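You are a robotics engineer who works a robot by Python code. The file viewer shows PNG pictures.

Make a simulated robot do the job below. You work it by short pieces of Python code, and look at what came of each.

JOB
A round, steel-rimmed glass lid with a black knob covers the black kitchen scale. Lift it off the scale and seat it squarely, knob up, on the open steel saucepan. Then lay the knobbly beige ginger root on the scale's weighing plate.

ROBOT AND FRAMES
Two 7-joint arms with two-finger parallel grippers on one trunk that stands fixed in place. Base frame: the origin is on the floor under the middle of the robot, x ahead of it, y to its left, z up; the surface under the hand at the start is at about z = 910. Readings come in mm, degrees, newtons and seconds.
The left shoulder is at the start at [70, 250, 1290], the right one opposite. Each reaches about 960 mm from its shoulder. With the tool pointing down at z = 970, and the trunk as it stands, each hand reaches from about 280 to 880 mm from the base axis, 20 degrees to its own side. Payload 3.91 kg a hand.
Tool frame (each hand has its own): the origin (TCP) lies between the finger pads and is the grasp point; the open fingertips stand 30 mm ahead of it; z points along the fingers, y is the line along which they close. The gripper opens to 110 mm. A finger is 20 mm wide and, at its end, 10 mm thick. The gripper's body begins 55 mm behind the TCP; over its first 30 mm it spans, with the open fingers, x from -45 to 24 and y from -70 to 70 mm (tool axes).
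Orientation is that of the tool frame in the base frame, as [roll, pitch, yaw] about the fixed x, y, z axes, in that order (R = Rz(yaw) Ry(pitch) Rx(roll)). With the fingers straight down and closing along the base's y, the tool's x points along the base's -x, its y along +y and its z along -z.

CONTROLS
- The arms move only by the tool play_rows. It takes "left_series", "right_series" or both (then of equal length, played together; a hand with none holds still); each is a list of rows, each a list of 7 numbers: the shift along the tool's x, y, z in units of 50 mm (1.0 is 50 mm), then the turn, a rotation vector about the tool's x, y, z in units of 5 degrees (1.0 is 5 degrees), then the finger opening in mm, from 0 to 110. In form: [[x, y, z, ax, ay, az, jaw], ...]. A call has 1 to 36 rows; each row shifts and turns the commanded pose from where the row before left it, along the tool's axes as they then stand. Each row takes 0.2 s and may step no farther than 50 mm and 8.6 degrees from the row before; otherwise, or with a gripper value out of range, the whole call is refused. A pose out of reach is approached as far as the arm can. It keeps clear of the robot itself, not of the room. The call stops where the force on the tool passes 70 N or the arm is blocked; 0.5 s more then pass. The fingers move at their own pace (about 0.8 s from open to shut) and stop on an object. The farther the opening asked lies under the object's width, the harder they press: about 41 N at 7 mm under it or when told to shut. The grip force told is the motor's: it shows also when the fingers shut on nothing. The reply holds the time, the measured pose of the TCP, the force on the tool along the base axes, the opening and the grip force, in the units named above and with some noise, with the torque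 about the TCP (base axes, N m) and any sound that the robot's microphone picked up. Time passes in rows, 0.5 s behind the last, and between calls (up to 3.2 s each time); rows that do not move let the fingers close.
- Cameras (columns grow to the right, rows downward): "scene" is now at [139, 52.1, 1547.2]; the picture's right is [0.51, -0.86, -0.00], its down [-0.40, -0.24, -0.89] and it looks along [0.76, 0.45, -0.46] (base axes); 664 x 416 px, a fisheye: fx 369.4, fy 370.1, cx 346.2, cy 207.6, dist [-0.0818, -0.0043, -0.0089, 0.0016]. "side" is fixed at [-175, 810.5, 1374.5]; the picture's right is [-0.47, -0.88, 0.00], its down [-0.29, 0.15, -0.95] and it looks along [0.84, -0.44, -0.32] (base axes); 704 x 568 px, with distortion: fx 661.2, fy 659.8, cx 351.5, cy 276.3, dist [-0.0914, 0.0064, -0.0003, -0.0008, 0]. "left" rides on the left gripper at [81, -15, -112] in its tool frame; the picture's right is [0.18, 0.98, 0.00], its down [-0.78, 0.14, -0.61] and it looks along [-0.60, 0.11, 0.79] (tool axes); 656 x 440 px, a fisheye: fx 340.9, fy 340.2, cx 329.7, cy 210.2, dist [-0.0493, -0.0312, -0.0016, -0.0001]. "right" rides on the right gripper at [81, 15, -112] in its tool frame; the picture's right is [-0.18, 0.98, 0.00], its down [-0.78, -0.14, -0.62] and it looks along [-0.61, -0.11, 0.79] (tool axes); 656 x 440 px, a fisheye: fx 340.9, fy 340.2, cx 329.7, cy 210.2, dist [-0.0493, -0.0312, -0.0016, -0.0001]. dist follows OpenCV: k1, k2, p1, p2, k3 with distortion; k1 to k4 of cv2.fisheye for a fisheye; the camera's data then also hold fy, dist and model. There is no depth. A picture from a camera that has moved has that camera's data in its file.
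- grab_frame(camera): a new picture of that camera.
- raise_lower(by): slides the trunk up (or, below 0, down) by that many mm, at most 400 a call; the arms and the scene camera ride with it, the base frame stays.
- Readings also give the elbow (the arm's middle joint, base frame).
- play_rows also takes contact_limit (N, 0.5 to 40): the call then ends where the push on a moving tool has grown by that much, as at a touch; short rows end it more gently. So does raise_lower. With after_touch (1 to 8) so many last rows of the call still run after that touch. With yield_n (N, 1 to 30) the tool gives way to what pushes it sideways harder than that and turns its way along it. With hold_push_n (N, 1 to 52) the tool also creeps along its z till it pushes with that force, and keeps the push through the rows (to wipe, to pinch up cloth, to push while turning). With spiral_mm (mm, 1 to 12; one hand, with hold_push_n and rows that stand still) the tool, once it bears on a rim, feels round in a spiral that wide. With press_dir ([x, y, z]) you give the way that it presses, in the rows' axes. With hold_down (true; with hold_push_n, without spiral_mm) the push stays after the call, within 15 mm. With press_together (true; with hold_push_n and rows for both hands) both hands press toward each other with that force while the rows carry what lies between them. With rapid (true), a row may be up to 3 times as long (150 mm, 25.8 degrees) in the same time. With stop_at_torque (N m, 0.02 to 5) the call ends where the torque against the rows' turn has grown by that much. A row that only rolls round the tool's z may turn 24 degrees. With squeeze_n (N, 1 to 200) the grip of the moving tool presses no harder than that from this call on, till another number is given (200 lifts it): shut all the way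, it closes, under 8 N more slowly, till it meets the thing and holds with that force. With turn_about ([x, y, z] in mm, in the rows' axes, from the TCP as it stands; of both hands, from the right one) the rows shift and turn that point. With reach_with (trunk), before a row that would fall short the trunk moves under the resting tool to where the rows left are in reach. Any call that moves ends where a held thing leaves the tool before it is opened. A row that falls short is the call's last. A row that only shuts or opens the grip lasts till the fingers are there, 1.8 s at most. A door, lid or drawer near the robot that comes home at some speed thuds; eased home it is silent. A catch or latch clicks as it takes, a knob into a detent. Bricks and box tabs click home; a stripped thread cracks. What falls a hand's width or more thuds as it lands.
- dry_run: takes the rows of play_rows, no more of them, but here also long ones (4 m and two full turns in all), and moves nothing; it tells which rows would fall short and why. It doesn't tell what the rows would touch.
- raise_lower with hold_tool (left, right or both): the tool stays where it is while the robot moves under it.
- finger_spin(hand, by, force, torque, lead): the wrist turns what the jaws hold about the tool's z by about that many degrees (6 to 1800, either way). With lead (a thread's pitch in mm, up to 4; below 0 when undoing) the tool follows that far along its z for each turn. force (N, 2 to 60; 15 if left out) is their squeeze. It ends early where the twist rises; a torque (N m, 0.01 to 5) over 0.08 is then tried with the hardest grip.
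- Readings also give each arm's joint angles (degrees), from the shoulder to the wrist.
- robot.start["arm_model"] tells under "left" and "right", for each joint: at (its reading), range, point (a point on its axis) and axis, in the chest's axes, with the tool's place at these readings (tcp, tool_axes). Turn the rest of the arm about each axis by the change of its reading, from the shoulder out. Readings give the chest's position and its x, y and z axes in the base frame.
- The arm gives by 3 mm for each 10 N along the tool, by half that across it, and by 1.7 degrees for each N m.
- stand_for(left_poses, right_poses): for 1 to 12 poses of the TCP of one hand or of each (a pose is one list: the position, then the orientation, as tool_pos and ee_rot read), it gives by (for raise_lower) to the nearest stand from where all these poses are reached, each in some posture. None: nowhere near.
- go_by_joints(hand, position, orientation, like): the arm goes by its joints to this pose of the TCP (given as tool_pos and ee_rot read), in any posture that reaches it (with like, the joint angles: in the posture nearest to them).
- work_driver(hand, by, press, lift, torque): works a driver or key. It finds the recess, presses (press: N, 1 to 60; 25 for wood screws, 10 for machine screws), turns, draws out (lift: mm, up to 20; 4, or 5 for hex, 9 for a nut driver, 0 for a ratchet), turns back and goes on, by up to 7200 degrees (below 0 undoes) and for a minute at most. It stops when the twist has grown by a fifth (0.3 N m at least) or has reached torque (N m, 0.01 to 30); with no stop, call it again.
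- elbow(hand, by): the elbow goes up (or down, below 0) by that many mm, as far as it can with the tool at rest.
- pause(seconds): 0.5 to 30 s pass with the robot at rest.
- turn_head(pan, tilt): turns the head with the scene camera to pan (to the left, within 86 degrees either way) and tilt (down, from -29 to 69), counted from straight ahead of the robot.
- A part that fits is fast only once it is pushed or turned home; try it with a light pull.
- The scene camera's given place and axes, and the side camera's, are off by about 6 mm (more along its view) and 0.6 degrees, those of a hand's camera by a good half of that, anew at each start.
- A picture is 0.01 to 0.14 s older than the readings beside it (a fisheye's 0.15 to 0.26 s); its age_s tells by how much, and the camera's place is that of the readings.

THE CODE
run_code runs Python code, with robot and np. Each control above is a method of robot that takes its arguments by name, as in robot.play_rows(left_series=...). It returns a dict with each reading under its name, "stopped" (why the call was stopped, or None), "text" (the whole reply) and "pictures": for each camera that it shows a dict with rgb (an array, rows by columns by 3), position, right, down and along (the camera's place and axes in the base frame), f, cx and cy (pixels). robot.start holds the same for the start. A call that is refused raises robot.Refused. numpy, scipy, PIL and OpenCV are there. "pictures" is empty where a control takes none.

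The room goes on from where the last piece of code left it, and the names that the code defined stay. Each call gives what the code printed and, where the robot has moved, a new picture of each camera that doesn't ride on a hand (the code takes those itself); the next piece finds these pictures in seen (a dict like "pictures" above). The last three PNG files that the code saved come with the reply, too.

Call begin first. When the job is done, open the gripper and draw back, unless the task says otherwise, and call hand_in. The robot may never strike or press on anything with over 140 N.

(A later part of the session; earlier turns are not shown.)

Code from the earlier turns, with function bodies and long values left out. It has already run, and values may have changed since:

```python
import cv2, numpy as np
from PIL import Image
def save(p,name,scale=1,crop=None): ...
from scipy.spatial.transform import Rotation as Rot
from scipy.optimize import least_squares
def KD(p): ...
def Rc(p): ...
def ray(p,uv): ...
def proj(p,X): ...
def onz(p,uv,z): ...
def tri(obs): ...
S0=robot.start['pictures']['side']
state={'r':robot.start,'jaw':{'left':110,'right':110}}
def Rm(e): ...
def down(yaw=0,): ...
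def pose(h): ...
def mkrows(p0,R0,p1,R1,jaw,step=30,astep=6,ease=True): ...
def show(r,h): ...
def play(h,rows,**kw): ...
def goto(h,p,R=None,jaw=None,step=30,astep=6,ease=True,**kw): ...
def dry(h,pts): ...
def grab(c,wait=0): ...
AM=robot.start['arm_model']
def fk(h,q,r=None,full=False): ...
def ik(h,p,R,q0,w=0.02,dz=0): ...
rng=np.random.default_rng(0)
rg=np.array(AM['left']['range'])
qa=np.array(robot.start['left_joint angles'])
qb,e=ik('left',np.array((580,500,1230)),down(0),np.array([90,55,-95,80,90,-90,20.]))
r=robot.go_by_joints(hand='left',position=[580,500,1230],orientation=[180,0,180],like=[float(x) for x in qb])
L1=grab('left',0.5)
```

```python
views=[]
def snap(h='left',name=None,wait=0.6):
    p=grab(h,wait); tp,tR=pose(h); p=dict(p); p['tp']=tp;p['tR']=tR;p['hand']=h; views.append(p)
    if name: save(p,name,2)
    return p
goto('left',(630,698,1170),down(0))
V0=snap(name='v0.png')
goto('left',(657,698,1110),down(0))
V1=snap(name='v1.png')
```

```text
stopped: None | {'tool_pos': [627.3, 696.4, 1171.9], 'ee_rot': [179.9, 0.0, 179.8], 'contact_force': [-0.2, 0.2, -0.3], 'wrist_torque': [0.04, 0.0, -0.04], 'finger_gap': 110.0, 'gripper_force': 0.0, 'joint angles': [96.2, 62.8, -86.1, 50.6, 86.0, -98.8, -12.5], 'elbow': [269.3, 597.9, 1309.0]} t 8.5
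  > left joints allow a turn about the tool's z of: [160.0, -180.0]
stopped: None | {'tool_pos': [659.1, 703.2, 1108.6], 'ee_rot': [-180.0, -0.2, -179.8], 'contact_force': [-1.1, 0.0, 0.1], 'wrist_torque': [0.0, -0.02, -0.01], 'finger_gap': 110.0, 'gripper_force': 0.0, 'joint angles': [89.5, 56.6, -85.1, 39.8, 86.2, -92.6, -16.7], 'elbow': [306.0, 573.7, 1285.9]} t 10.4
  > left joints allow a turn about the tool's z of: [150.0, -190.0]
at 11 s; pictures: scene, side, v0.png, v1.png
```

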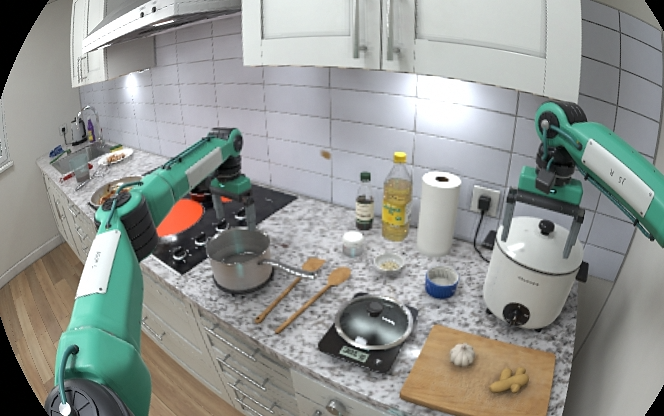

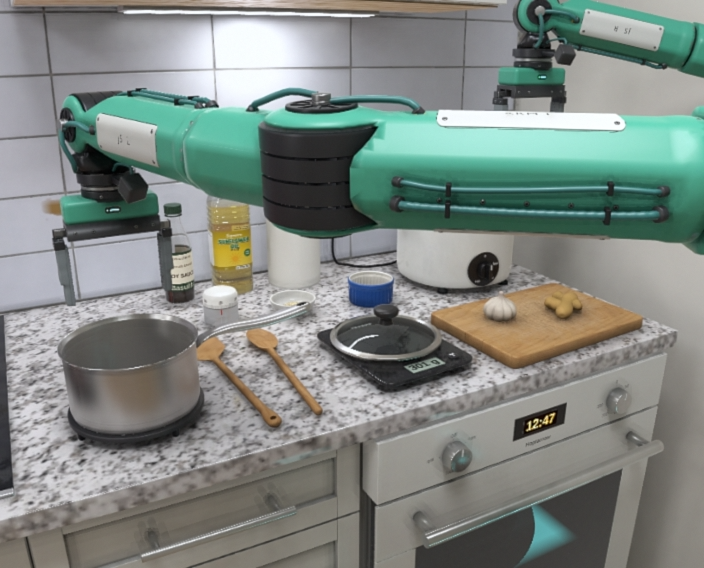

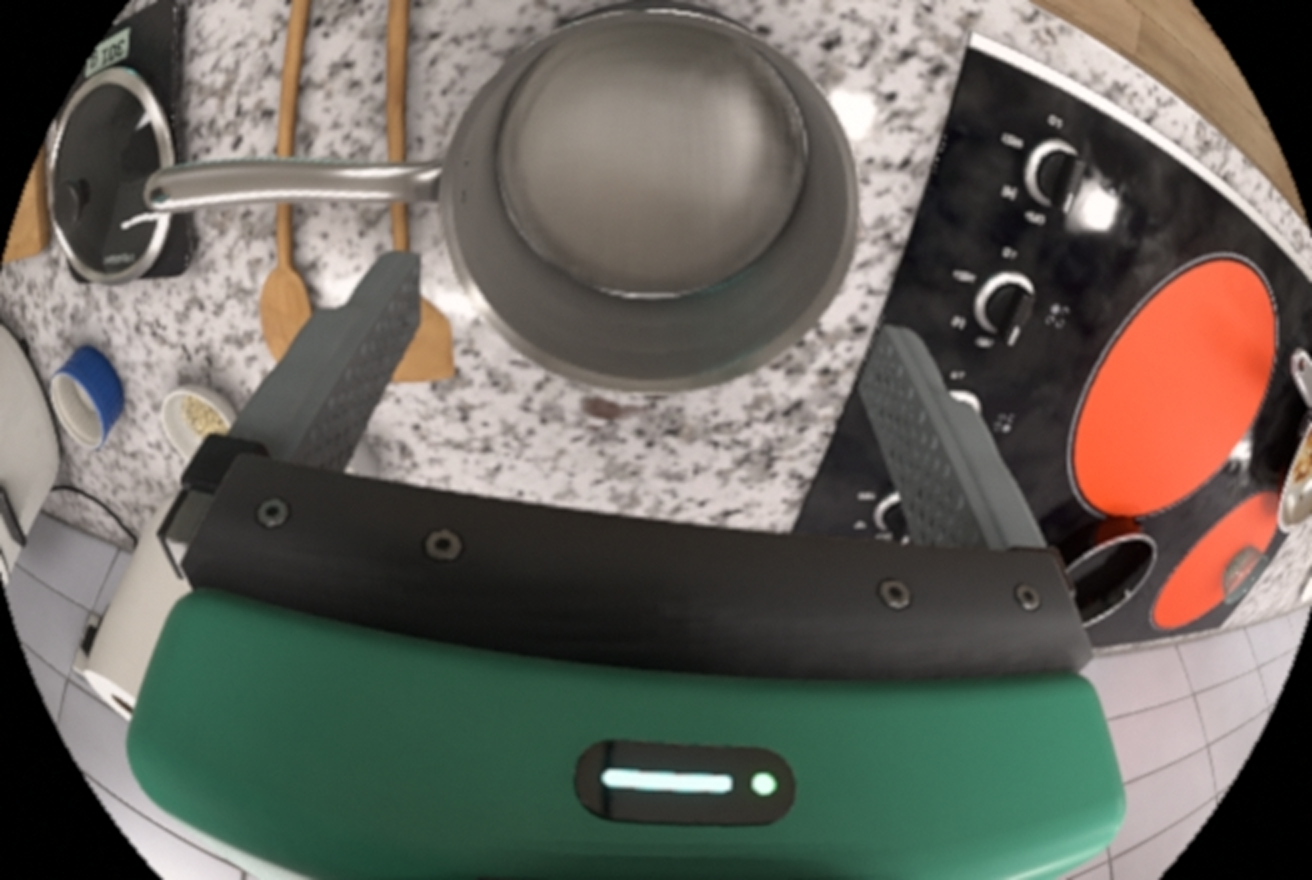

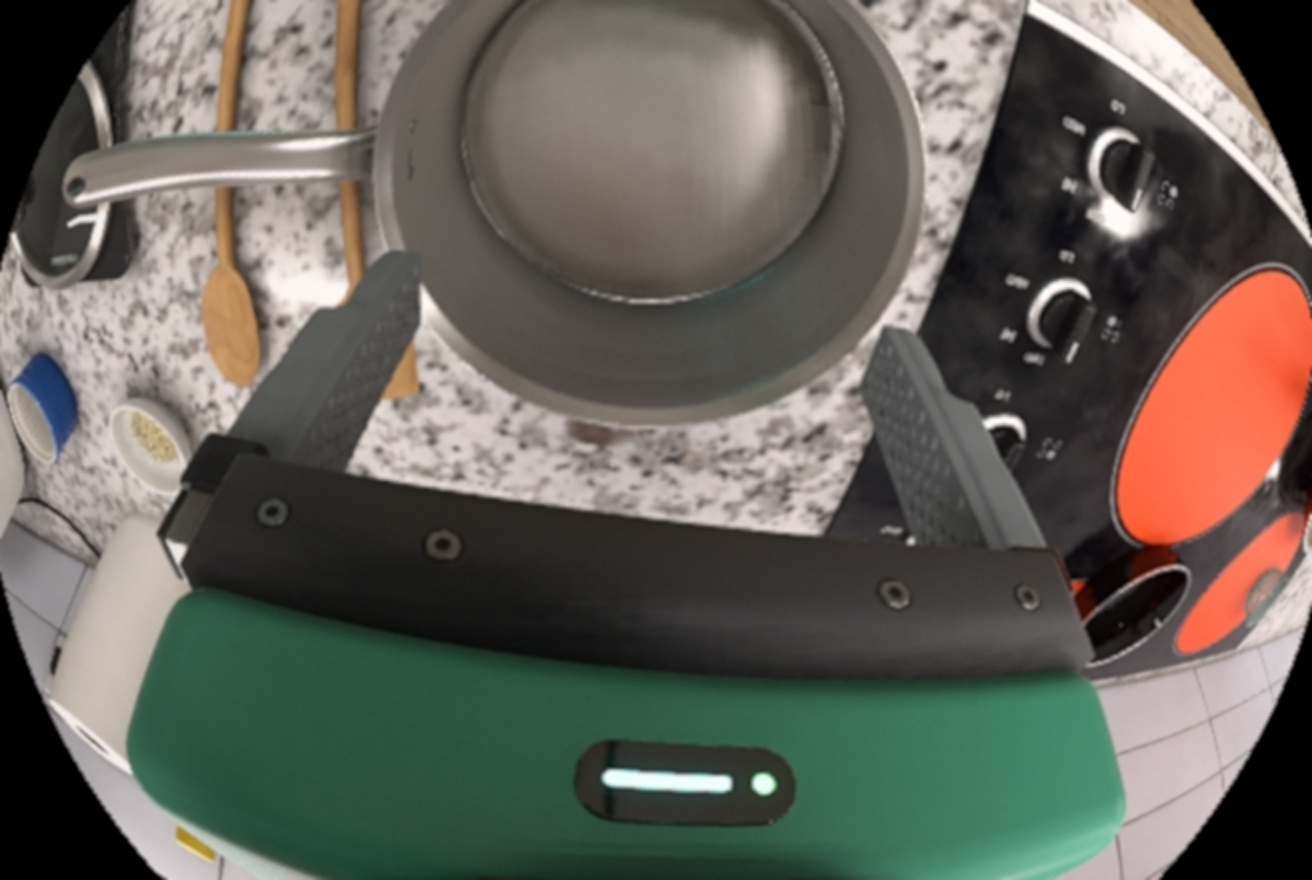

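```python
for v in views: print(v['tp'],Rot.from_matrix(v['tR']).as_euler('xyz',degrees=True),v['position'],v['tR'].T@(v['position']-v['tp']))
goto('left',(600,660,1130),down(30))
V2=snap(name='v2.png')
goto('left',(640,660,1150),down(75))
V3=snap(name='v3.png')
goto('left',(610,700,1130),down(-30))
V4=snap(name='v4.png')
for v in views: print(v['tp'],Rot.from_matrix(v['tR']).as_euler('xyz',degrees=True),v['position'],v['tR'].T@(v['position']-v['tp']))
```

```text
[ 627.2  696.2 1172. ] [179.8   0.  179.9] [ 547.8  683.1 1282.6] [  79.4  -12.9 -110.6]
[ 659.1  703.1 1108.8] [ 179.9   -0.2 -179.8] [ 577.9  688.2 1219.6] [  81.6  -14.4 -110.5]
stopped: None | {'tool_pos': [601.5, 656.8, 1131.1], 'ee_rot': [-180.0, 0.4, -149.9], 'contact_force': [0.1, -0.9, 0.2], 'wrist_torque': [0.01, -0.02, 0.01], 'finger_gap': 110.0, 'gripper_force': 0.0, 'joint angles': [89.4, 69.8, -83.5, 67.2, 87.3, -94.8, 27.5], 'elbow': [228.1, 618.9, 1287.2]} t 13.0
  > left joints allow a turn about the tool's z of: [190.0, -140.0]
stopped: None | {'tool_pos': [639.8, 662.8, 1149.9], 'ee_rot': [179.8, -0.4, -105.2], 'contact_force': [0.2, 0.2, 0.3], 'wrist_torque': [0.03, 0.0, 0.0], 'finger_gap': 110.0, 'gripper_force': 0.1, 'joint angles': [90.5, 62.3, -81.8, 55.5, 85.4, -97.4, 67.6], 'elbow': [271.9, 593.6, 1296.6]} t 16.2
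  > left joints allow a turn about the tool's z of: [240.0, -100.0]
stopped: None | {'tool_pos': [609.3, 696.8, 1128.5], 'ee_rot': [179.8, 0.2, 150.2], 'contact_force': [-0.5, -1.0, -0.9], 'wrist_torque': [0.05, -0.02, 0.03], 'finger_gap': 110.0, 'gripper_force': 0.2, 'joint angles': [85.8, 67.1, -78.6, 57.6, 84.4, -95.0, -39.6], 'elbow': [243.6, 610.1, 1288.2]} t 22.6
  > left joints allow a turn about the tool's z of: [130.0, -210.0]
[ 627.2  696.2 1172. ] [179.8   0.  179.9] [ 547.8  683.1 1282.6] [  79.4  -12.9 -110.6]
[ 659.1  703.1 1108.8] [ 179.9   -0.2 -179.8] [ 577.9  688.2 1219.6] [  81.6  -14.4 -110.5]
[ 601.2  657.  1131.2] [-180.     0.4 -149.9] [ 536.4  605.7 1242.1] [  81.   -11.9 -111.5]
[ 639.8  663.  1150. ] [ 179.7   -0.4 -105.4] [ 633.6  580.1 1261.1] [  82.3  -15.5 -110.6]
[ 609.2  697.  1128.4] [179.8   0.2 150.3] [ 531.7  724.  1239.6] [  80.3  -14.6 -111.5]
at 23 s; pictures: scene, side, v2.png, v3.png, v4.png
```

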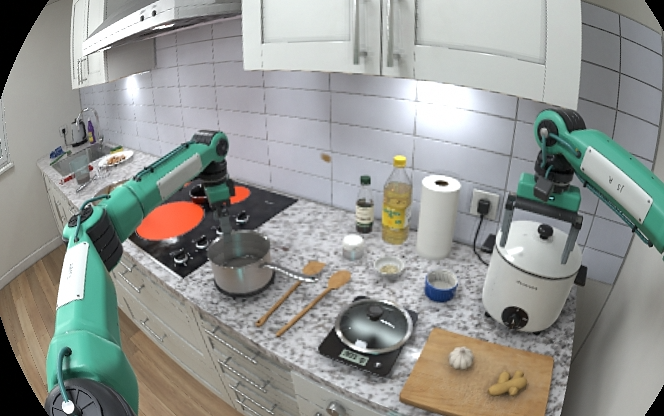

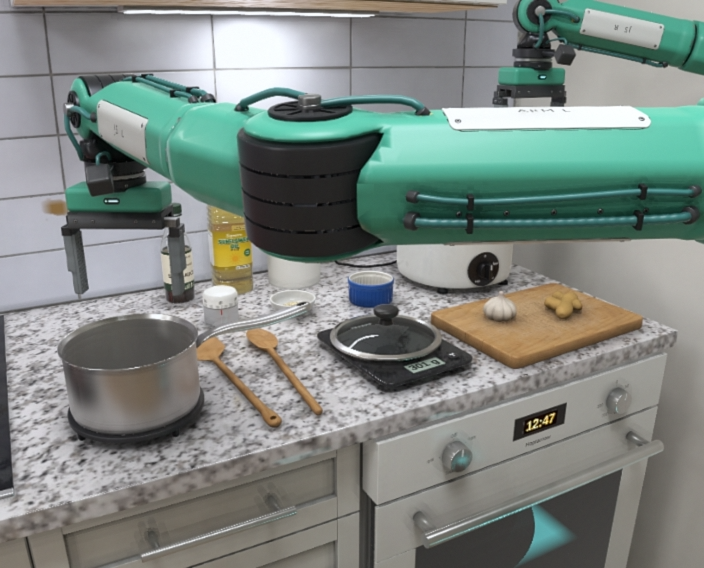

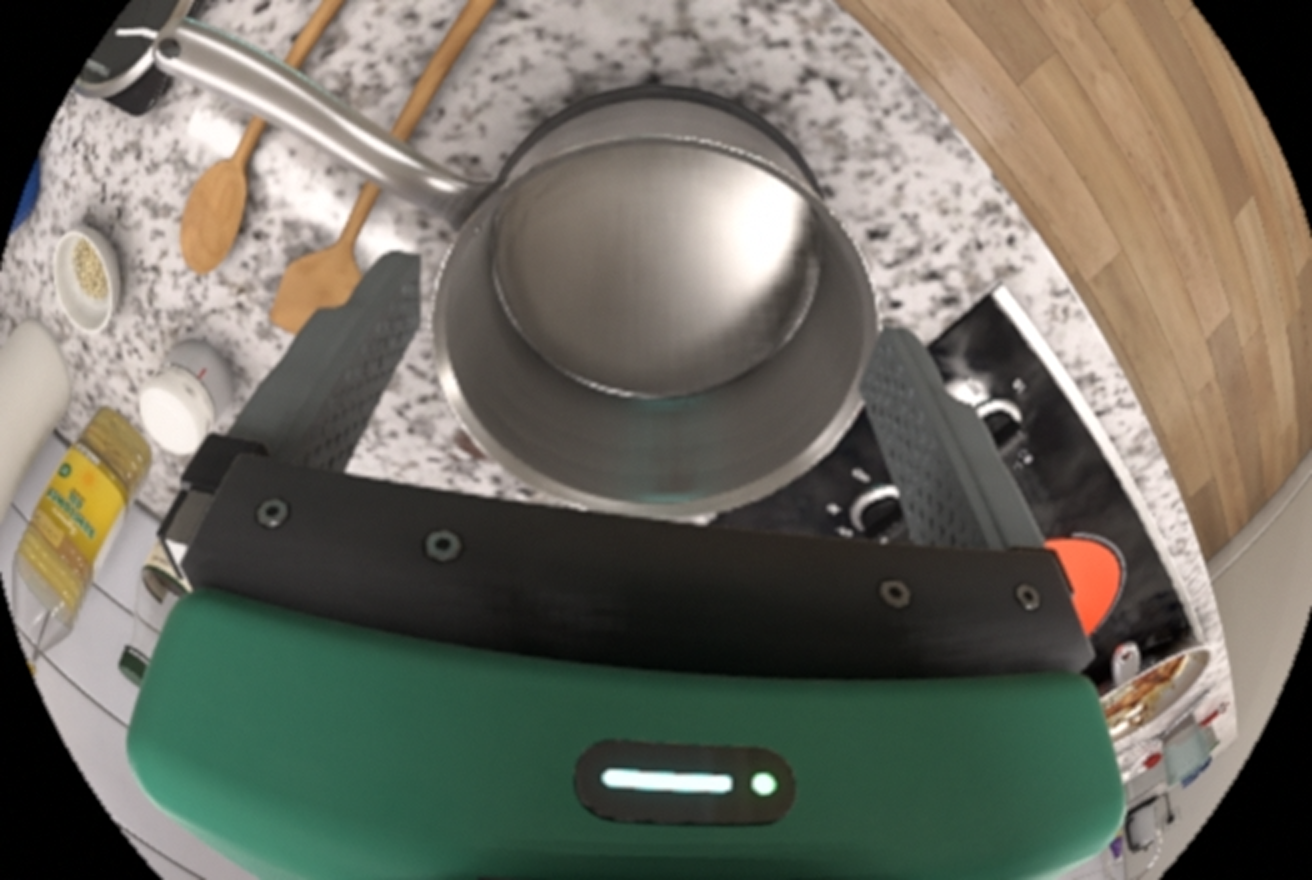

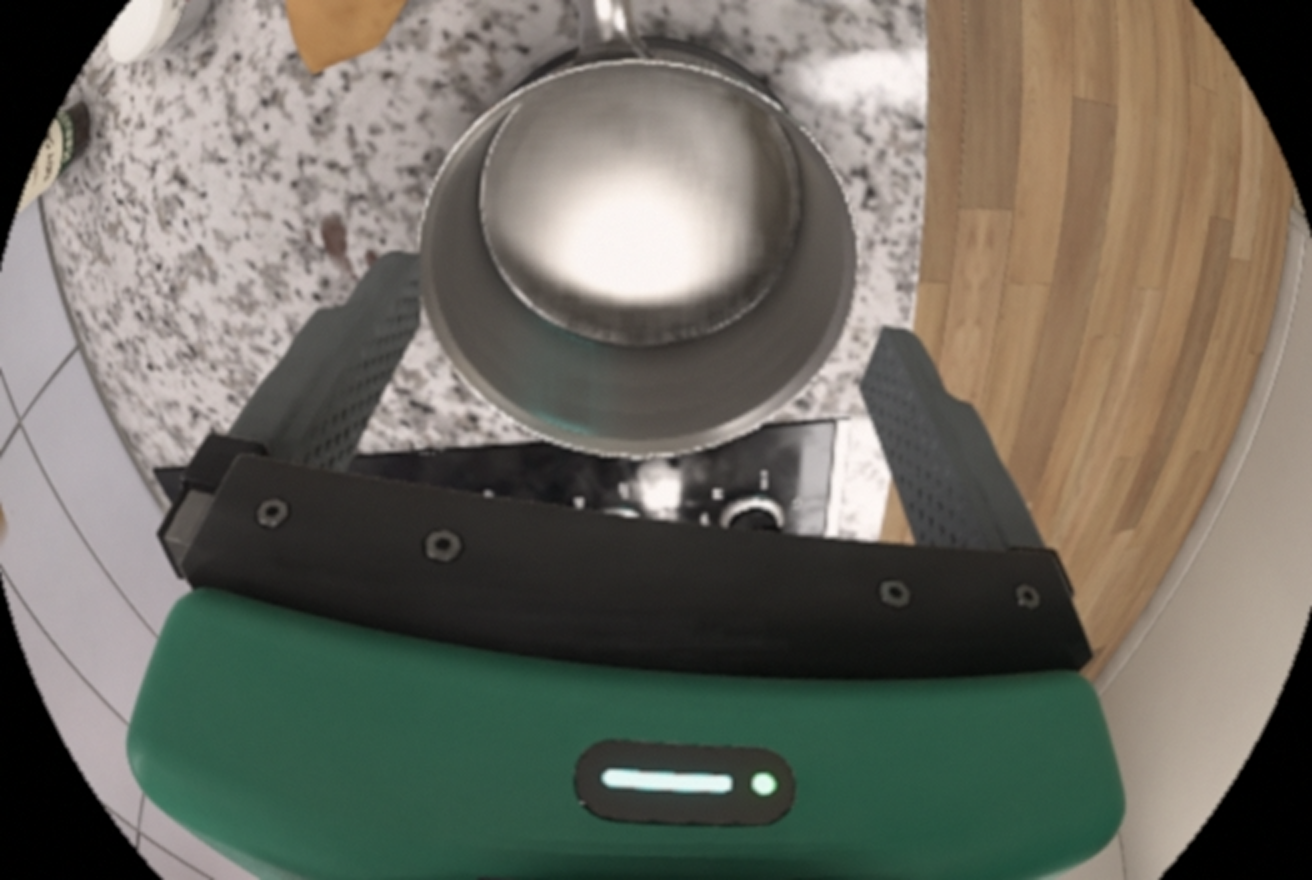

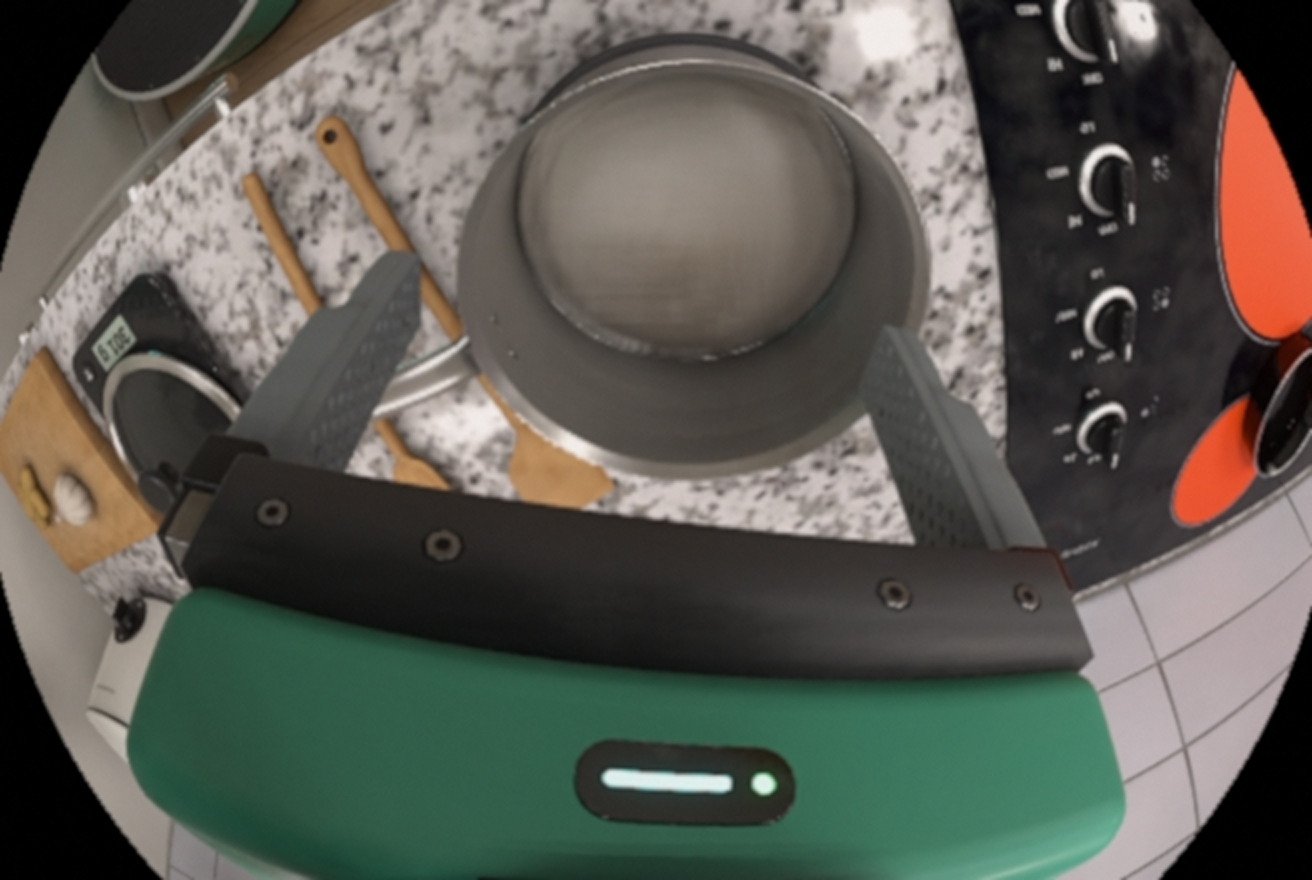

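```python
goto('left',(620,500,1150),down(0))
V5=snap()
goto('left',(630,300,1110),down(0))
V6=snap(name='v6.png')
goto('left',(640,330,1070),down(-40))
V7=snap(name='v7.png')
goto('left',(620,270,1060),down(30))
V8=snap(name='v8.png')
for v in views: print(v['tp'],Rot.from_matrix(v['tR']).as_euler('xyz',degrees=True),v['position'],v['tR'].T@(v['position']-v['tp']),np.degrees(Rot.from_matrix(v['tR'].T@Rc(v)).as_rotvec()))
```

```text
stopped: None | {'tool_pos': [619.2, 500.3, 1149.9], 'ee_rot': [179.7, 0.0, 179.8], 'contact_force': [0.0, -0.3, 0.3], 'wrist_torque': [-0.02, 0.0, -0.02], 'finger_gap': 110.0, 'gripper_force': 0.1, 'joint angles': [86.2, 64.0, -76.4, 84.0, 86.9, -99.7, 19.4], 'elbow': [262.3, 600.3, 1281.3]} t 25.8
  > left joints allow a turn about the tool's z of: [190.0, -150.0]
stopped: None | {'tool_pos': [632.3, 300.9, 1112.3], 'ee_rot': [-179.6, -0.1, 179.9], 'contact_force': [-0.8, 0.5, 0.3], 'wrist_torque': [0.01, -0.03, -0.01], 'finger_gap': 110.0, 'gripper_force': 0.1, 'joint angles': [83.1, 48.9, -78.0, 93.0, 86.0, -96.8, 43.3], 'elbow': [345.5, 538.0, 1263.5]} t 28.9
  > left joints allow a turn about the tool's z of: [210.0, -130.0]
stopped: None | {'tool_pos': [639.5, 328.0, 1069.7], 'ee_rot': [179.9, -0.1, 140.5], 'contact_force': [0.9, 0.1, 0.9], 'wrist_torque': [0.04, -0.03, 0.01], 'finger_gap': 110.0, 'gripper_force': 0.1, 'joint angles': [80.5, 50.7, -80.3, 91.0, 83.7, -92.4, 0.0], 'elbow': [336.2, 546.3, 1253.3]} t 31.8
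  > left joints allow a turn about the tool's z of: [170.0, -170.0]
stopped: None | {'tool_pos': [617.7, 270.8, 1059.5], 'ee_rot': [179.8, -0.1, -150.4], 'contact_force': [0.0, 0.2, 0.2], 'wrist_torque': [0.03, 0.04, 0.04], 'finger_gap': 110.0, 'gripper_force': 0.0, 'joint angles': [78.7, 47.3, -79.4, 96.3, 82.5, -93.2, 77.6], 'elbow': [349.2, 533.0, 1234.4]} t 36.2
  > left joints allow a turn about the tool's z of: [250.0, -90.0]
[ 627.2  696.2 1172. ] [179.8   0.  179.9] [ 547.8  683.1 1282.6] [  79.4  -12.9 -110.6] [-31.6 -26.4  76.7]
[ 659.1  703.1 1108.8] [ 179.9   -0.2 -179.8] [ 577.9  688.2 1219.6] [  81.6  -14.4 -110.5] [-31.5 -26.5  76.5]
[ 601.2  657.  1131.2] [-180.     0.4 -149.9] [ 536.4  605.7 1242.1] [  81.   -11.9 -111.5] [-31.5 -26.5  76.6]
[ 639.8  663.  1150. ] [ 179.7   -0.4 -105.4] [ 633.6  580.1 1261.1] [  82.3  -15.5 -110.6] [-31.5 -26.3  76.6]
[ 609.2  697.  1128.4] [179.8   0.2 150.3] [ 531.7  724.  1239.6] [  80.3  -14.6 -111.5] [-31.5 -26.3  76.5]
[ 619.2  500.5 1150. ] [179.7   0.1 179.8] [ 537.5  486.1 1262.9] [  81.5  -14.1 -113.1] [-31.4 -26.4  76.6]
[ 632.3  300.9 1112.3] [-179.5   -0.1  179.9] [ 550.6  286.6 1224.4] [  81.9  -15.4 -111.8] [-31.4 -26.2  76.7]
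[ 639.4  327.8 1069.9] [179.9  -0.1 140.5] [ 566.1  369.8 1182.2] [  83.5  -14.  -112.2] [-31.7 -26.4  76.6]
[ 617.6  270.8 1059.5] [ 179.8   -0.1 -150.5] [ 555.3  217.9 1170.8] [  80.5  -15.  -111.2] [-31.5 -26.4  76.6]
at 37 s; pictures: scene, side, v6.png, v7.png, v8.png
```

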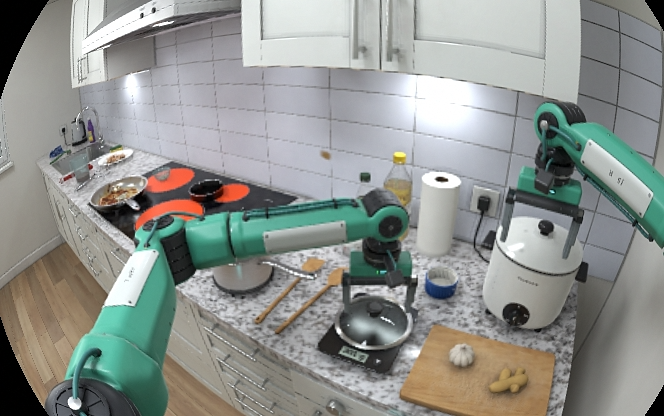

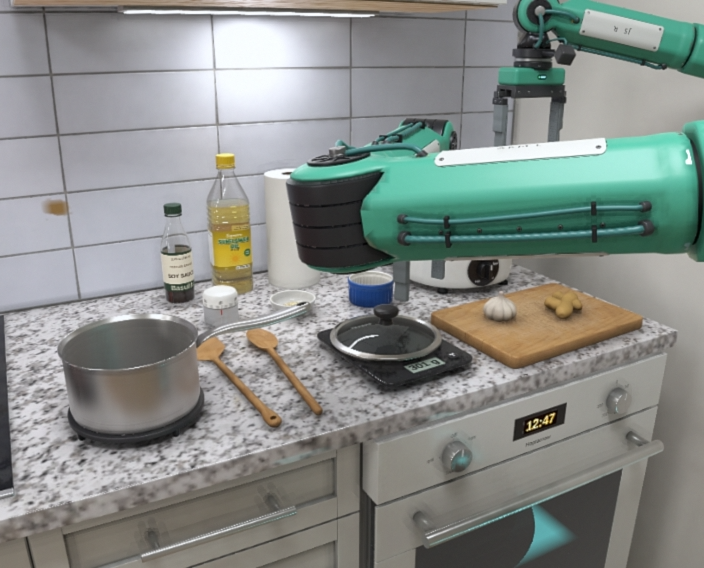

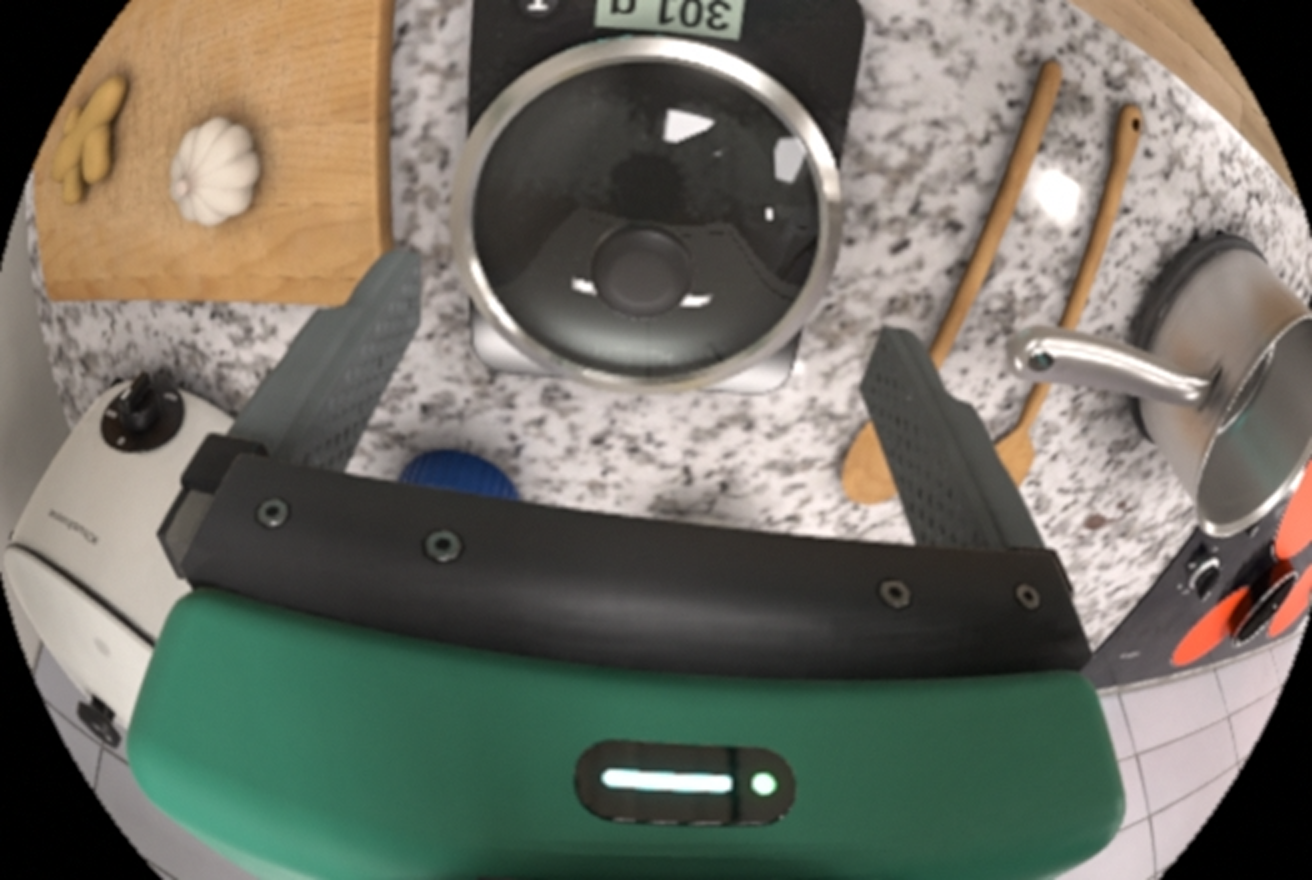

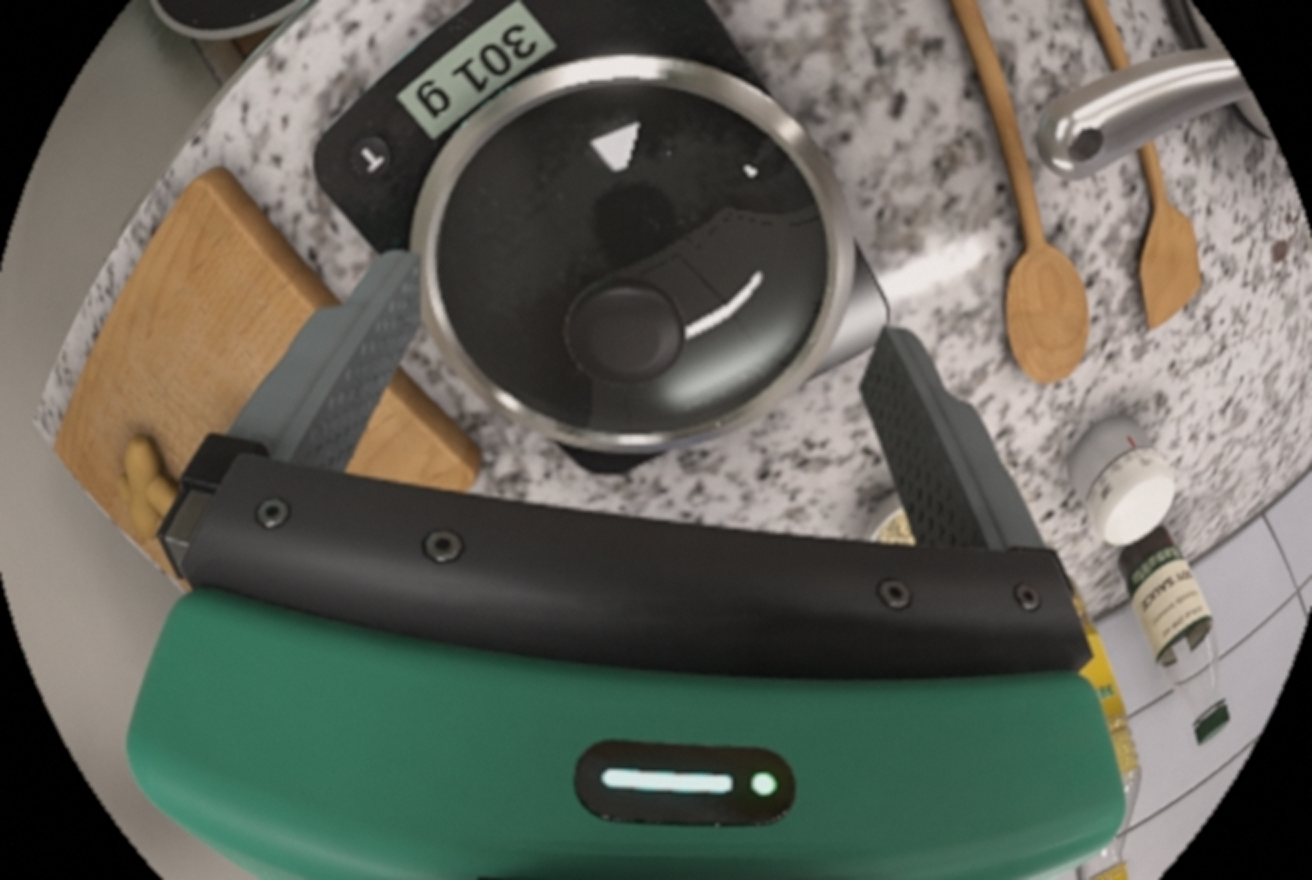

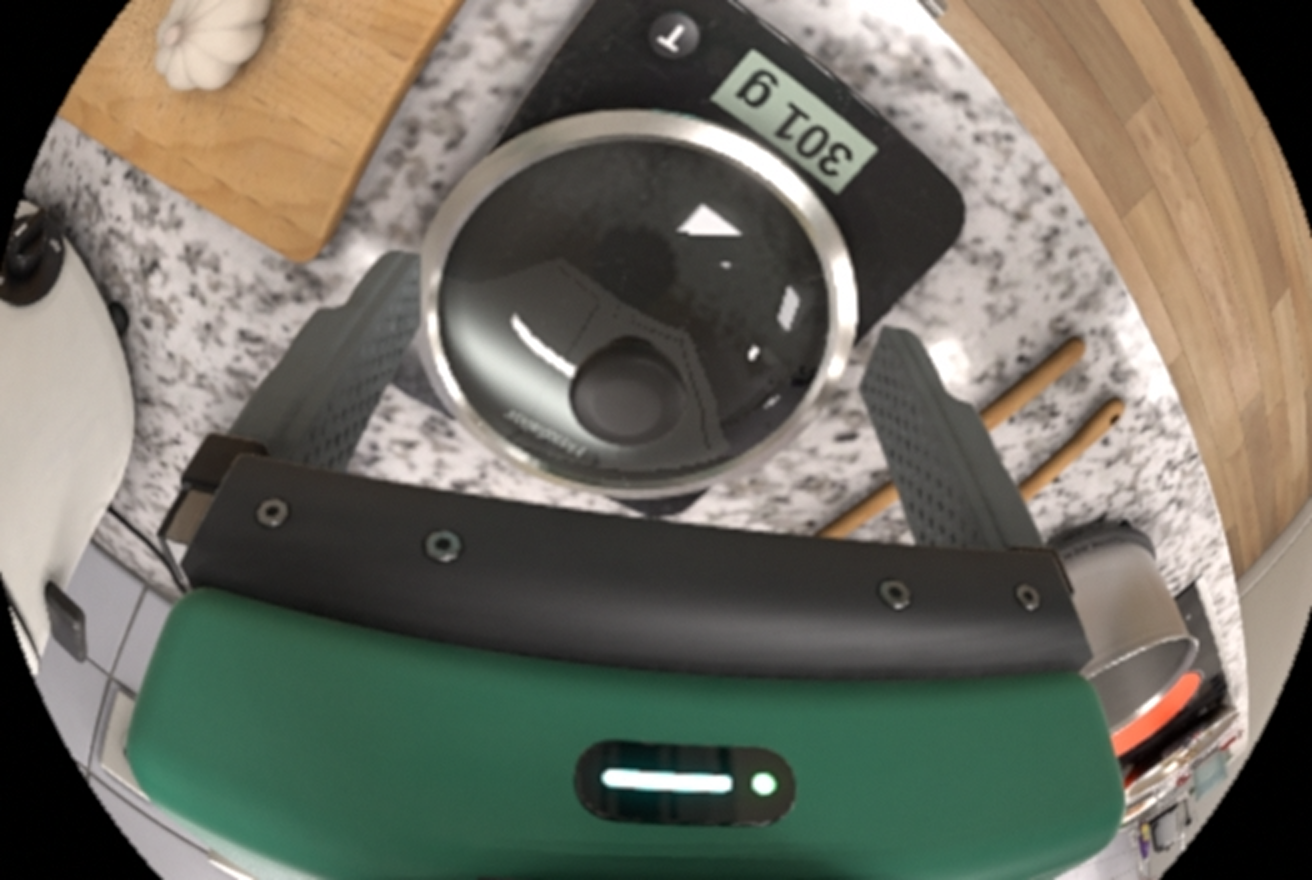

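```python
gmask=np.ones((440,656),np.uint8)
cv2.fillPoly(gmask,[(np.array([(60,880),(110,700),(150,520),(200,425),(300,305),(385,240),(430,245),(430,335),(365,465),(640,505),(900,535),(850,385),(880,315),(925,325),(985,400),(1065,540),(1110,670),(1140,880)])/2).astype(np.int32)],0)
yy,xx=np.mgrid[:440,:656]; gmask[np.hypot(xx-329.7,yy-210.2)>290]=0
def ortho(p,z,x0=450,x1=1000,y0=-150,y1=900,res=1.0,mask=None):
    xs=np.arange(x1,x0,-res);ys=np.arange(y1,y0,-res)
    X,Y=np.meshgrid(xs,ys,indexing='ij')
    uv=proj(p,np.c_[X.ravel(),Y.ravel(),np.full(X.size,z)]).astype(np.float32).reshape(X.shape+(2,))
    im=cv2.remap(p['rgb'],uv[...,0],uv[...,1],cv2.INTER_CUBIC)
    if mask is None: return im
    return im,cv2.remap(mask,uv[...,0],uv[...,1],cv2.INTER_NEAREST),uv
O=[ortho(v,910,mask=gmask) for v in views]
G=[cv2.GaussianBlur(cv2.cvtColor(o[0],cv2.COLOR_RGB2GRAY).astype(np.float32),(0,0),1.0) for o in O]
M=[cv2.erode(o[1],np.ones((45,45),np.uint8)) for o in O]
matches=[]
hw=18;sr=12
for i in range(len(views)):
  for j in range(i+1,len(views)):
    n=0
    for a in range(40,510,22):
      for b in range(40,1010,22):
        if not(M[i][a,b] and M[j][a,b]): continue
        t=G[i][a-hw:a+hw+1,b-hw:b+hw+1]
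        col=O[i][0][a-hw:a+hw+1,b-hw:b+hw+1].reshape(-1,3).astype(float)
        if t.std()<10 or t.mean()<110 or np.percentile(col[:,0]-col[:,2],97)>25 or np.percentile(t,10)<60: continue
        s=G[j][a-hw-sr:a+hw+sr+1,b-hw-sr:b+hw+sr+1]
        c=cv2.matchTemplate(s,t,cv2.TM_CCOEFF_NORMED);_,mx,_,(u,v)=cv2.minMaxLoc(c)
        if mx<0.85 or u in(0,2*sr) or v in(0,2*sr): continue
        du=0.5*(c[v,u-1]-c[v,u+1])/(c[v,u-1]-2*c[v,u]+c[v,u+1]);dv=0.5*(c[v-1,u]-c[v+1,u])/(c[v-1,u]-2*c[v,u]+c[v+1,u])
        Pi=np.array([1000-a,900-b,910.]);Pj=np.array([1000-(a+v+dv-sr),900-(b+u+du-sr),910.])
        matches.append((i,j,proj(views[i],Pi),proj(views[j],Pj),Pj-Pi));n+=1
    if n: print(i,j,n,np.median([m[4] for m in matches[-n:]],0))
Image.fromarray(np.vstack([O[0][0],O[6][0]])).save('o.png')
```

```text
0 1 59 [-0.8 -0.8  0. ]
0 2 8 [1.8 0.4 0. ]
0 3 22 [ 6.8 -1.7  0. ]
0 4 16 [0.9 0.7 0. ]
0 5 26 [-1.6  0.5  0. ]
0 6 42 [-3.5 -0.4  0. ]
0 7 12 [-1.1  5.3  0. ]
1 2 4 [-2.2  1.7  0. ]
1 3 6 [ 7.4 -1.   0. ]
1 4 7 [-0.1  2.   0. ]
1 5 10 [-0.3  1.3  0. ]
1 6 21 [-2.7  1.3  0. ]
1 7 2 [-0.3  7.2  0. ]
2 3 3 [ 3.6 -1.8  0. ]
2 4 6 [-3.5  0.5  0. ]
2 5 26 [-3.4  2.   0. ]
2 6 8 [-5.4  1.7  0. ]
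2 7 7 [-4.4  7.8  0. ]
2 8 18 [-1.1 -1.4  0. ]
3 4 10 [ 4.7 -7.2  0. ]
3 5 22 [-7.6  2.5  0. ]
3 6 8 [-9.7  2.   0. ]
3 7 7 [-7.7  9.1  0. ]
3 8 4 [-4.4  1.3  0. ]
4 5 16 [-0.8  0.1  0. ]
4 6 16 [-2.7  0.6  0. ]
4 8 18 [ 1.5 -0.2  0. ]
5 6 31 [-2.   0.1  0. ]
5 7 10 [-0.5  6.4  0. ]
5 8 36 [ 2.4 -1.   0. ]
6 7 14 [1.9 5.1 0. ]
6 8 3 [5.3 0.1 0. ]
7 8 1 [ 3.3 -4.7  0. ]
at 37 s; pictures: o.png
```

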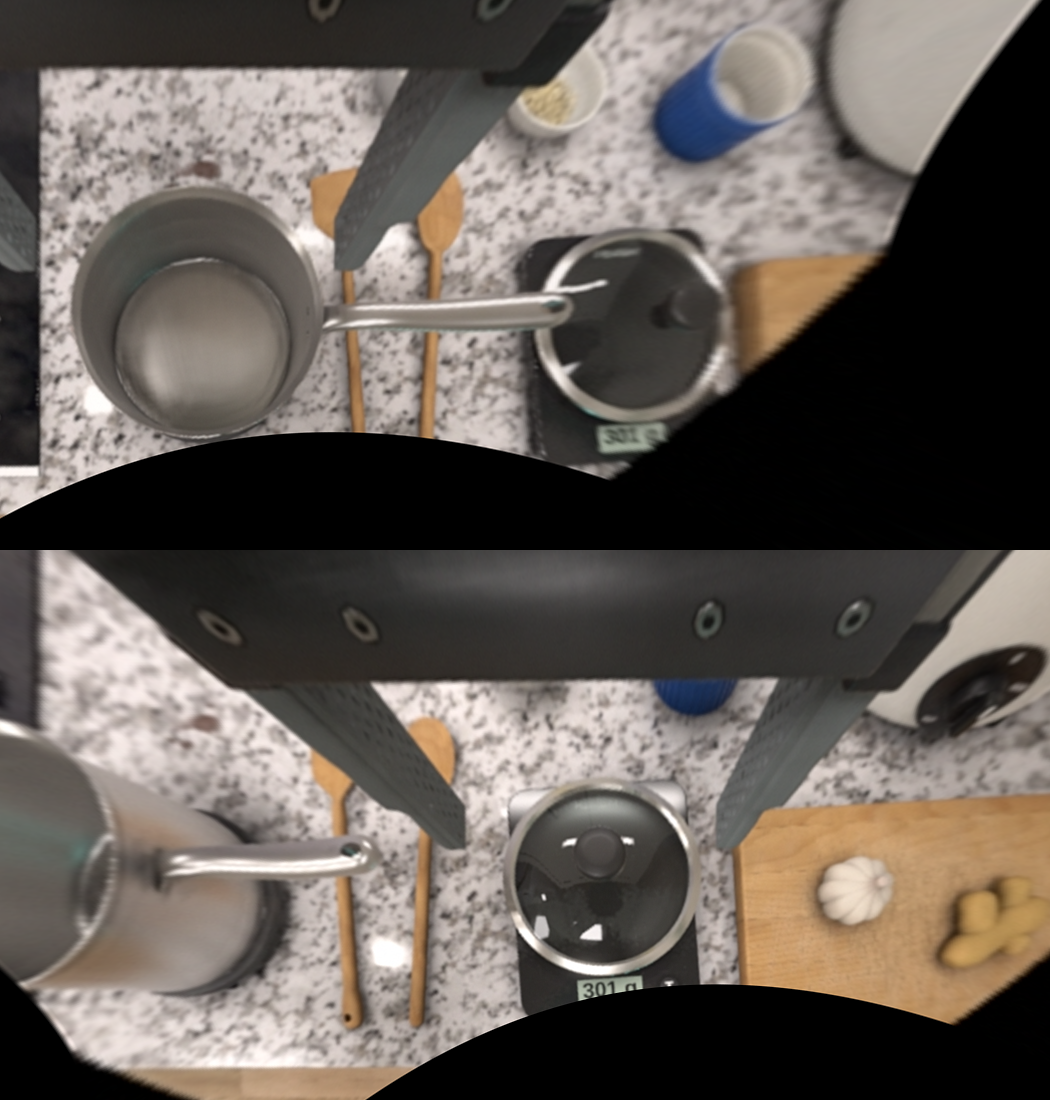

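```python
np.set_printoptions(precision=2,suppress=True)
nomR=Rot.from_matrix(np.array([v['tR'].T@Rc(v) for v in views])).mean().as_matrix()
nomt=np.array([81,-15,-112.])
def corr(v,x,e=np.zeros(6),mode=0):
    q=dict(v)
    if mode==0: R=Rc(v);o=np.array(v['position'])
    else: R=v['tR']@nomR;o=v['tp']+v['tR']@nomt
    tR=R@nomR.T
    o=o+tR@x[:3]+e[:3]; R=Rot.from_rotvec(np.radians(e[3:])).as_matrix()@R@Rot.from_rotvec(np.radians(x[3:6])).as_matrix()
    q['position']=o;q['right'],q['down'],q['along']=R.T
    return q
pairs={}
for m in matches: pairs.setdefault((m[0],m[1]),[]).append(m)
pairs={k:(np.array([m[2] for m in v]),np.array([m[3] for m in v])) for k,v in pairs.items()}
nv=len(views)
def BA(mode,sp,sa):
    def f(x):
        Q=[corr(v,x[:6],x[7+6*i:13+6*i],mode) for i,v in enumerate(views[:nv])]
        res=[]
        for (i,j),(a,b) in pairs.items():
            res.append(((onz(Q[i],a,910+x[6])-onz(Q[j],b,910+x[6]))[:,:2]/0.7).ravel())
        e=x[7:].reshape(-1,6)
        return np.concatenate(res+[x[:3]/3,x[3:6]/0.4,[x[6]/10],(e[:,:3]/sp).ravel(),(e[:,3:]/sa).ravel()])
    s=least_squares(f,np.zeros(7+6*nv),loss='soft_l1')
    n=2*len(matches)
    print(mode,sp,'cost',round(s.cost,1),'med',np.median(np.abs(s.fun[:n]))*0.7,s.x[:7]); return s.x
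for mode in(0,1):
    BA(mode,0.01,0.001)
    x=BA(mode,1.0,0.1);print(x[7:].reshape(-1,6))
```

```text
0 0.01 cost 1963.1 med 0.8543044466919129 [  -1.44    2.83 -100.13   -0.47   -0.11    0.23  103.39]
0 1.0 cost 1403.0 med 0.23128795024342708 [-4.31  3.78  0.78 -0.16 -0.12  0.11 16.12]
[[-0.5  -4.45 -0.75 -0.03  0.03  0.  ]
 [-0.07 -4.63  0.65 -0.03  0.02  0.05]
 [ 1.42 -2.13 -1.44 -0.1  -0.01 -0.03]
 [-1.03 -0.13 -3.5   0.01  0.03 -0.06]
 [-0.17 -4.03  0.8   0.01  0.03  0.14]
 [ 0.46  4.03 -2.83  0.01 -0.2   0.05]
 [ 0.92 13.3   0.2   0.11 -0.21  0.02]
 [-0.16  8.82  2.19  0.03  0.07 -0.04]
 [-0.38 15.46  3.66  0.02  0.01 -0.13]]
1 0.01 cost 1900.1 med 0.7449495910856285 [ -1.45   3.83 -12.8   -0.36  -0.06   0.15  16.42]
1 1.0 cost 1399.6 med 0.2276741293385669 [-2.59  4.06  0.82 -0.16 -0.05  0.06 15.88]
[[ 1.03 -3.7  -1.15  0.05  0.01 -0.06]
 [-0.4  -5.27  0.13 -0.08  0.    0.06]
 [ 0.2  -0.31 -0.97 -0.1  -0.03 -0.02]
 [-1.49 -0.98 -4.26 -0.02  0.04 -0.03]
 [-0.15 -6.1   0.92 -0.01  0.05  0.21]
 [ 0.24  2.86 -1.03 -0.05 -0.1   0.04]
 [ 0.45 10.67  0.36  0.14 -0.03 -0.01]
 [-0.98  7.77  3.32  0.05  0.03 -0.02]
 [ 0.57 14.25  3.01  0.08 -0.02 -0.09]]
at 37 s; pictures: none, as the robot has not moved
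```

```python
def BA(mode,sp,sa):
    def f(x):
        Q=[corr(v,x[:6],x[7+6*i:13+6*i],mode) for i,v in enumerate(views[:nv])]
        res=[]
        for (i,j),(a,b) in pairs.items():
            P=(onz(Q[i],a,910+x[6])+onz(Q[j],b,910+x[6]))/2
            res.append(np.c_[proj(Q[i],P)-a,proj(Q[j],P)-b].ravel()/0.3)
        e=x[7:].reshape(-1,6)
        return np.concatenate([np.sign(r)*np.sqrt(2*(np.sqrt(1+r**2)-1)) for r in res]+[x[:3]/3,x[3:6]/0.4,[x[6]/10],(e[:,:3]/sp).ravel(),(e[:,3:]/sa).ravel()])
    s=least_squares(f,np.zeros(7+6*nv))
    n=4*len(matches)
    print(mode,sp,'cost',round(s.cost,1),'med',np.median(np.abs(s.fun[:n]))*0.3,s.x[:7]); return s.x
XB={}
for mode in(0,1):
    BA(mode,0.01,0.001)
    x=BA(mode,1.0,0.1);print(x[7:].reshape(-1,6));XB[mode]=x
```

```text
0 0.01 cost 3627.3 med 0.29959972092291765 [ -1.56   2.65 -23.23  -0.43  -0.15   0.3   26.16]
0 1.0 cost 2630.0 med 0.09117020944170068 [-2.16  2.8   0.14 -0.28 -0.15  0.15  2.77]
[[-1.41 -0.4   1.49  0.02 -0.02  0.05]
 [ 0.75 -0.05 -0.15 -0.02 -0.03  0.1 ]
 [ 0.41 -0.57 -0.96 -0.06  0.04 -0.05]
 [ 0.26  0.17 -2.06  0.03  0.01 -0.  ]
 [-0.41  0.94  1.96  0.13  0.13  0.18]
 [ 0.1   0.25 -1.39 -0.03 -0.12  0.01]
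 [ 0.95  0.61 -0.01  0.07 -0.14 -0.  ]
 [ 0.51 -1.27  0.   -0.03  0.07 -0.13]
 [-1.16  0.32  1.08 -0.03  0.04 -0.17]]
1 0.01 cost 3409.7 med 0.2875868254251415 [-1.55  3.39 -6.19 -0.34 -0.02  0.17  9.92]
1 1.0 cost 2626.2 med 0.09071695921317055 [-1.53  3.01  0.31 -0.27 -0.03  0.07  3.21]
[[ 0.06  0.57  0.9   0.1  -0.06 -0.01]
 [ 0.31 -0.43 -0.56 -0.05 -0.05  0.1 ]
 [-0.73  1.09 -0.74 -0.03 -0.03 -0.04]
 [ 0.36 -0.84 -2.69 -0.03  0.    0.03]
 [-0.22 -0.15  1.9   0.08  0.14  0.22]
 [-0.24  0.04 -0.03 -0.1  -0.07 -0.01]
 [ 0.41 -0.33 -0.12  0.08 -0.01 -0.05]
 [-0.07 -0.4   0.91  0.   -0.   -0.11]
 [ 0.11  0.44  0.41  0.02 -0.   -0.14]]
at 37 s; pictures: none, as the robot has not moved
```

```python
xb=XB[1]
Q=[corr(v,xb[:6],xb[7+6*i:13+6*i],1) for i,v in enumerate(views[:nv])]
def h2(pts): return (np.array(pts,float)+0.5)/2-0.5
def fitc(obs,x0):
    def f(x):
        return np.concatenate([np.hypot(*(onz(p,uv,x[2])[:,:2]-x[:2]).T)-x[3] for p,uv in obs])
    s=least_squares(f,x0,loss='soft_l1',f_scale=0.5);return s.x,np.std(s.fun),s.fun
pan_obs=[(Q[0],h2([(441,195),(859,205),(655,394),(655,8)])),(Q[1],h2([(373,170),(924,180),(650,425)])),(Q[2],h2([(433,320),(878,320),(650,135),(680,522)])),(Q[3],h2([(419,260),(857,260),(640,58),(640,459)])),(Q[4],h2([(457,280),(931,270),(690,59),(700,479)]))]
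pan=fitc(pan_obs,[657,698,1015,90]);print(pan)
lid_obs=[(Q[6],h2([(451,215),(843,215),(650,36),(650,394)])),(Q[7],h2([(411,250),(855,250),(630,55),(630,453)])),(Q[8],h2([(418,300),(859,300),(640,109),(640,500)]))]
lid=fitc(lid_obs,[673,300,940,85]);print(lid)
kn_obs=[(Q[6],h2([(594,270),(691,270),(642,225),(642,318)])),(Q[7],h2([(565,330),(686,330),(625,279),(625,383)])),(Q[8],h2([(571,395),(684,395),(628,343),(628,446)]))]
kn=fitc(kn_obs,[673,300,980,18]);print(kn)
def circ(c,n=72):
    t=np.linspace(0,2*np.pi,n,endpoint=False);return np.c_[c[0]+c[3]*np.cos(t),c[1]+c[3]*np.sin(t),np.full(n,c[2])]
def overlay(p,cs,crop,scale=3):
    im=cv2.resize(p['rgb'][crop[1]:crop[3],crop[0]:crop[2]],None,fx=scale,fy=scale,interpolation=cv2.INTER_CUBIC).copy()
    for P in cs:
        for u in proj(p,P):
            cv2.circle(im,(int(round((u[0]-crop[0]+0.5)*scale-0.5)),int(round((u[1]-crop[1]+0.5)*scale-0.5))),1,(255,0,0),-1)
    return im
cr=(190,0,480,270)
Image.fromarray(np.vstack([np.hstack([overlay(Q[i],[circ(pan[0])],cr) for i in ii]) for ii in[(0,2),(3,4)]])).save('a.png')
Image.fromarray(np.hstack([overlay(Q[i],[circ(lid[0]),circ(kn[0],24)],cr) for i in (7,8)])).save('b.png')
Image.fromarray(overlay(S0,[circ(lid[0]),circ(kn[0],24)],(310,285,480,400),8)).save('c.png')
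```

```text
(array([ 649.04,  699.63, 1021.7 ,   88.85]), np.float64(1.2311592701240717), array([-0.35, -1.01,  0.18,  1.11,  0.49, -0.93, -0.68, -0.29, -1.08,
        0.17,  3.68, -0.67, -2.18,  0.86,  0.42, -0.28,  1.81,  0.89,
        0.11]))
(array([665.8 , 301.5 , 945.43,  88.3 ]), np.float64(0.7731924640289296), array([-0.04, -0.77,  0.21, -0.13, -0.36,  0.41, -0.35,  0.74, -1.21,
        0.2 ,  2.02,  0.03]))
(array([667.24, 300.94, 985.31,  20.19]), np.float64(1.0321482404408755), array([-1.67, -1.15, -0.1 ,  0.19,  0.35,  0.15,  0.48,  0.15, -0.78,
       -1.02,  2.54,  0.41]))
at 37 s; pictures: a.png, b.png, c.png
```

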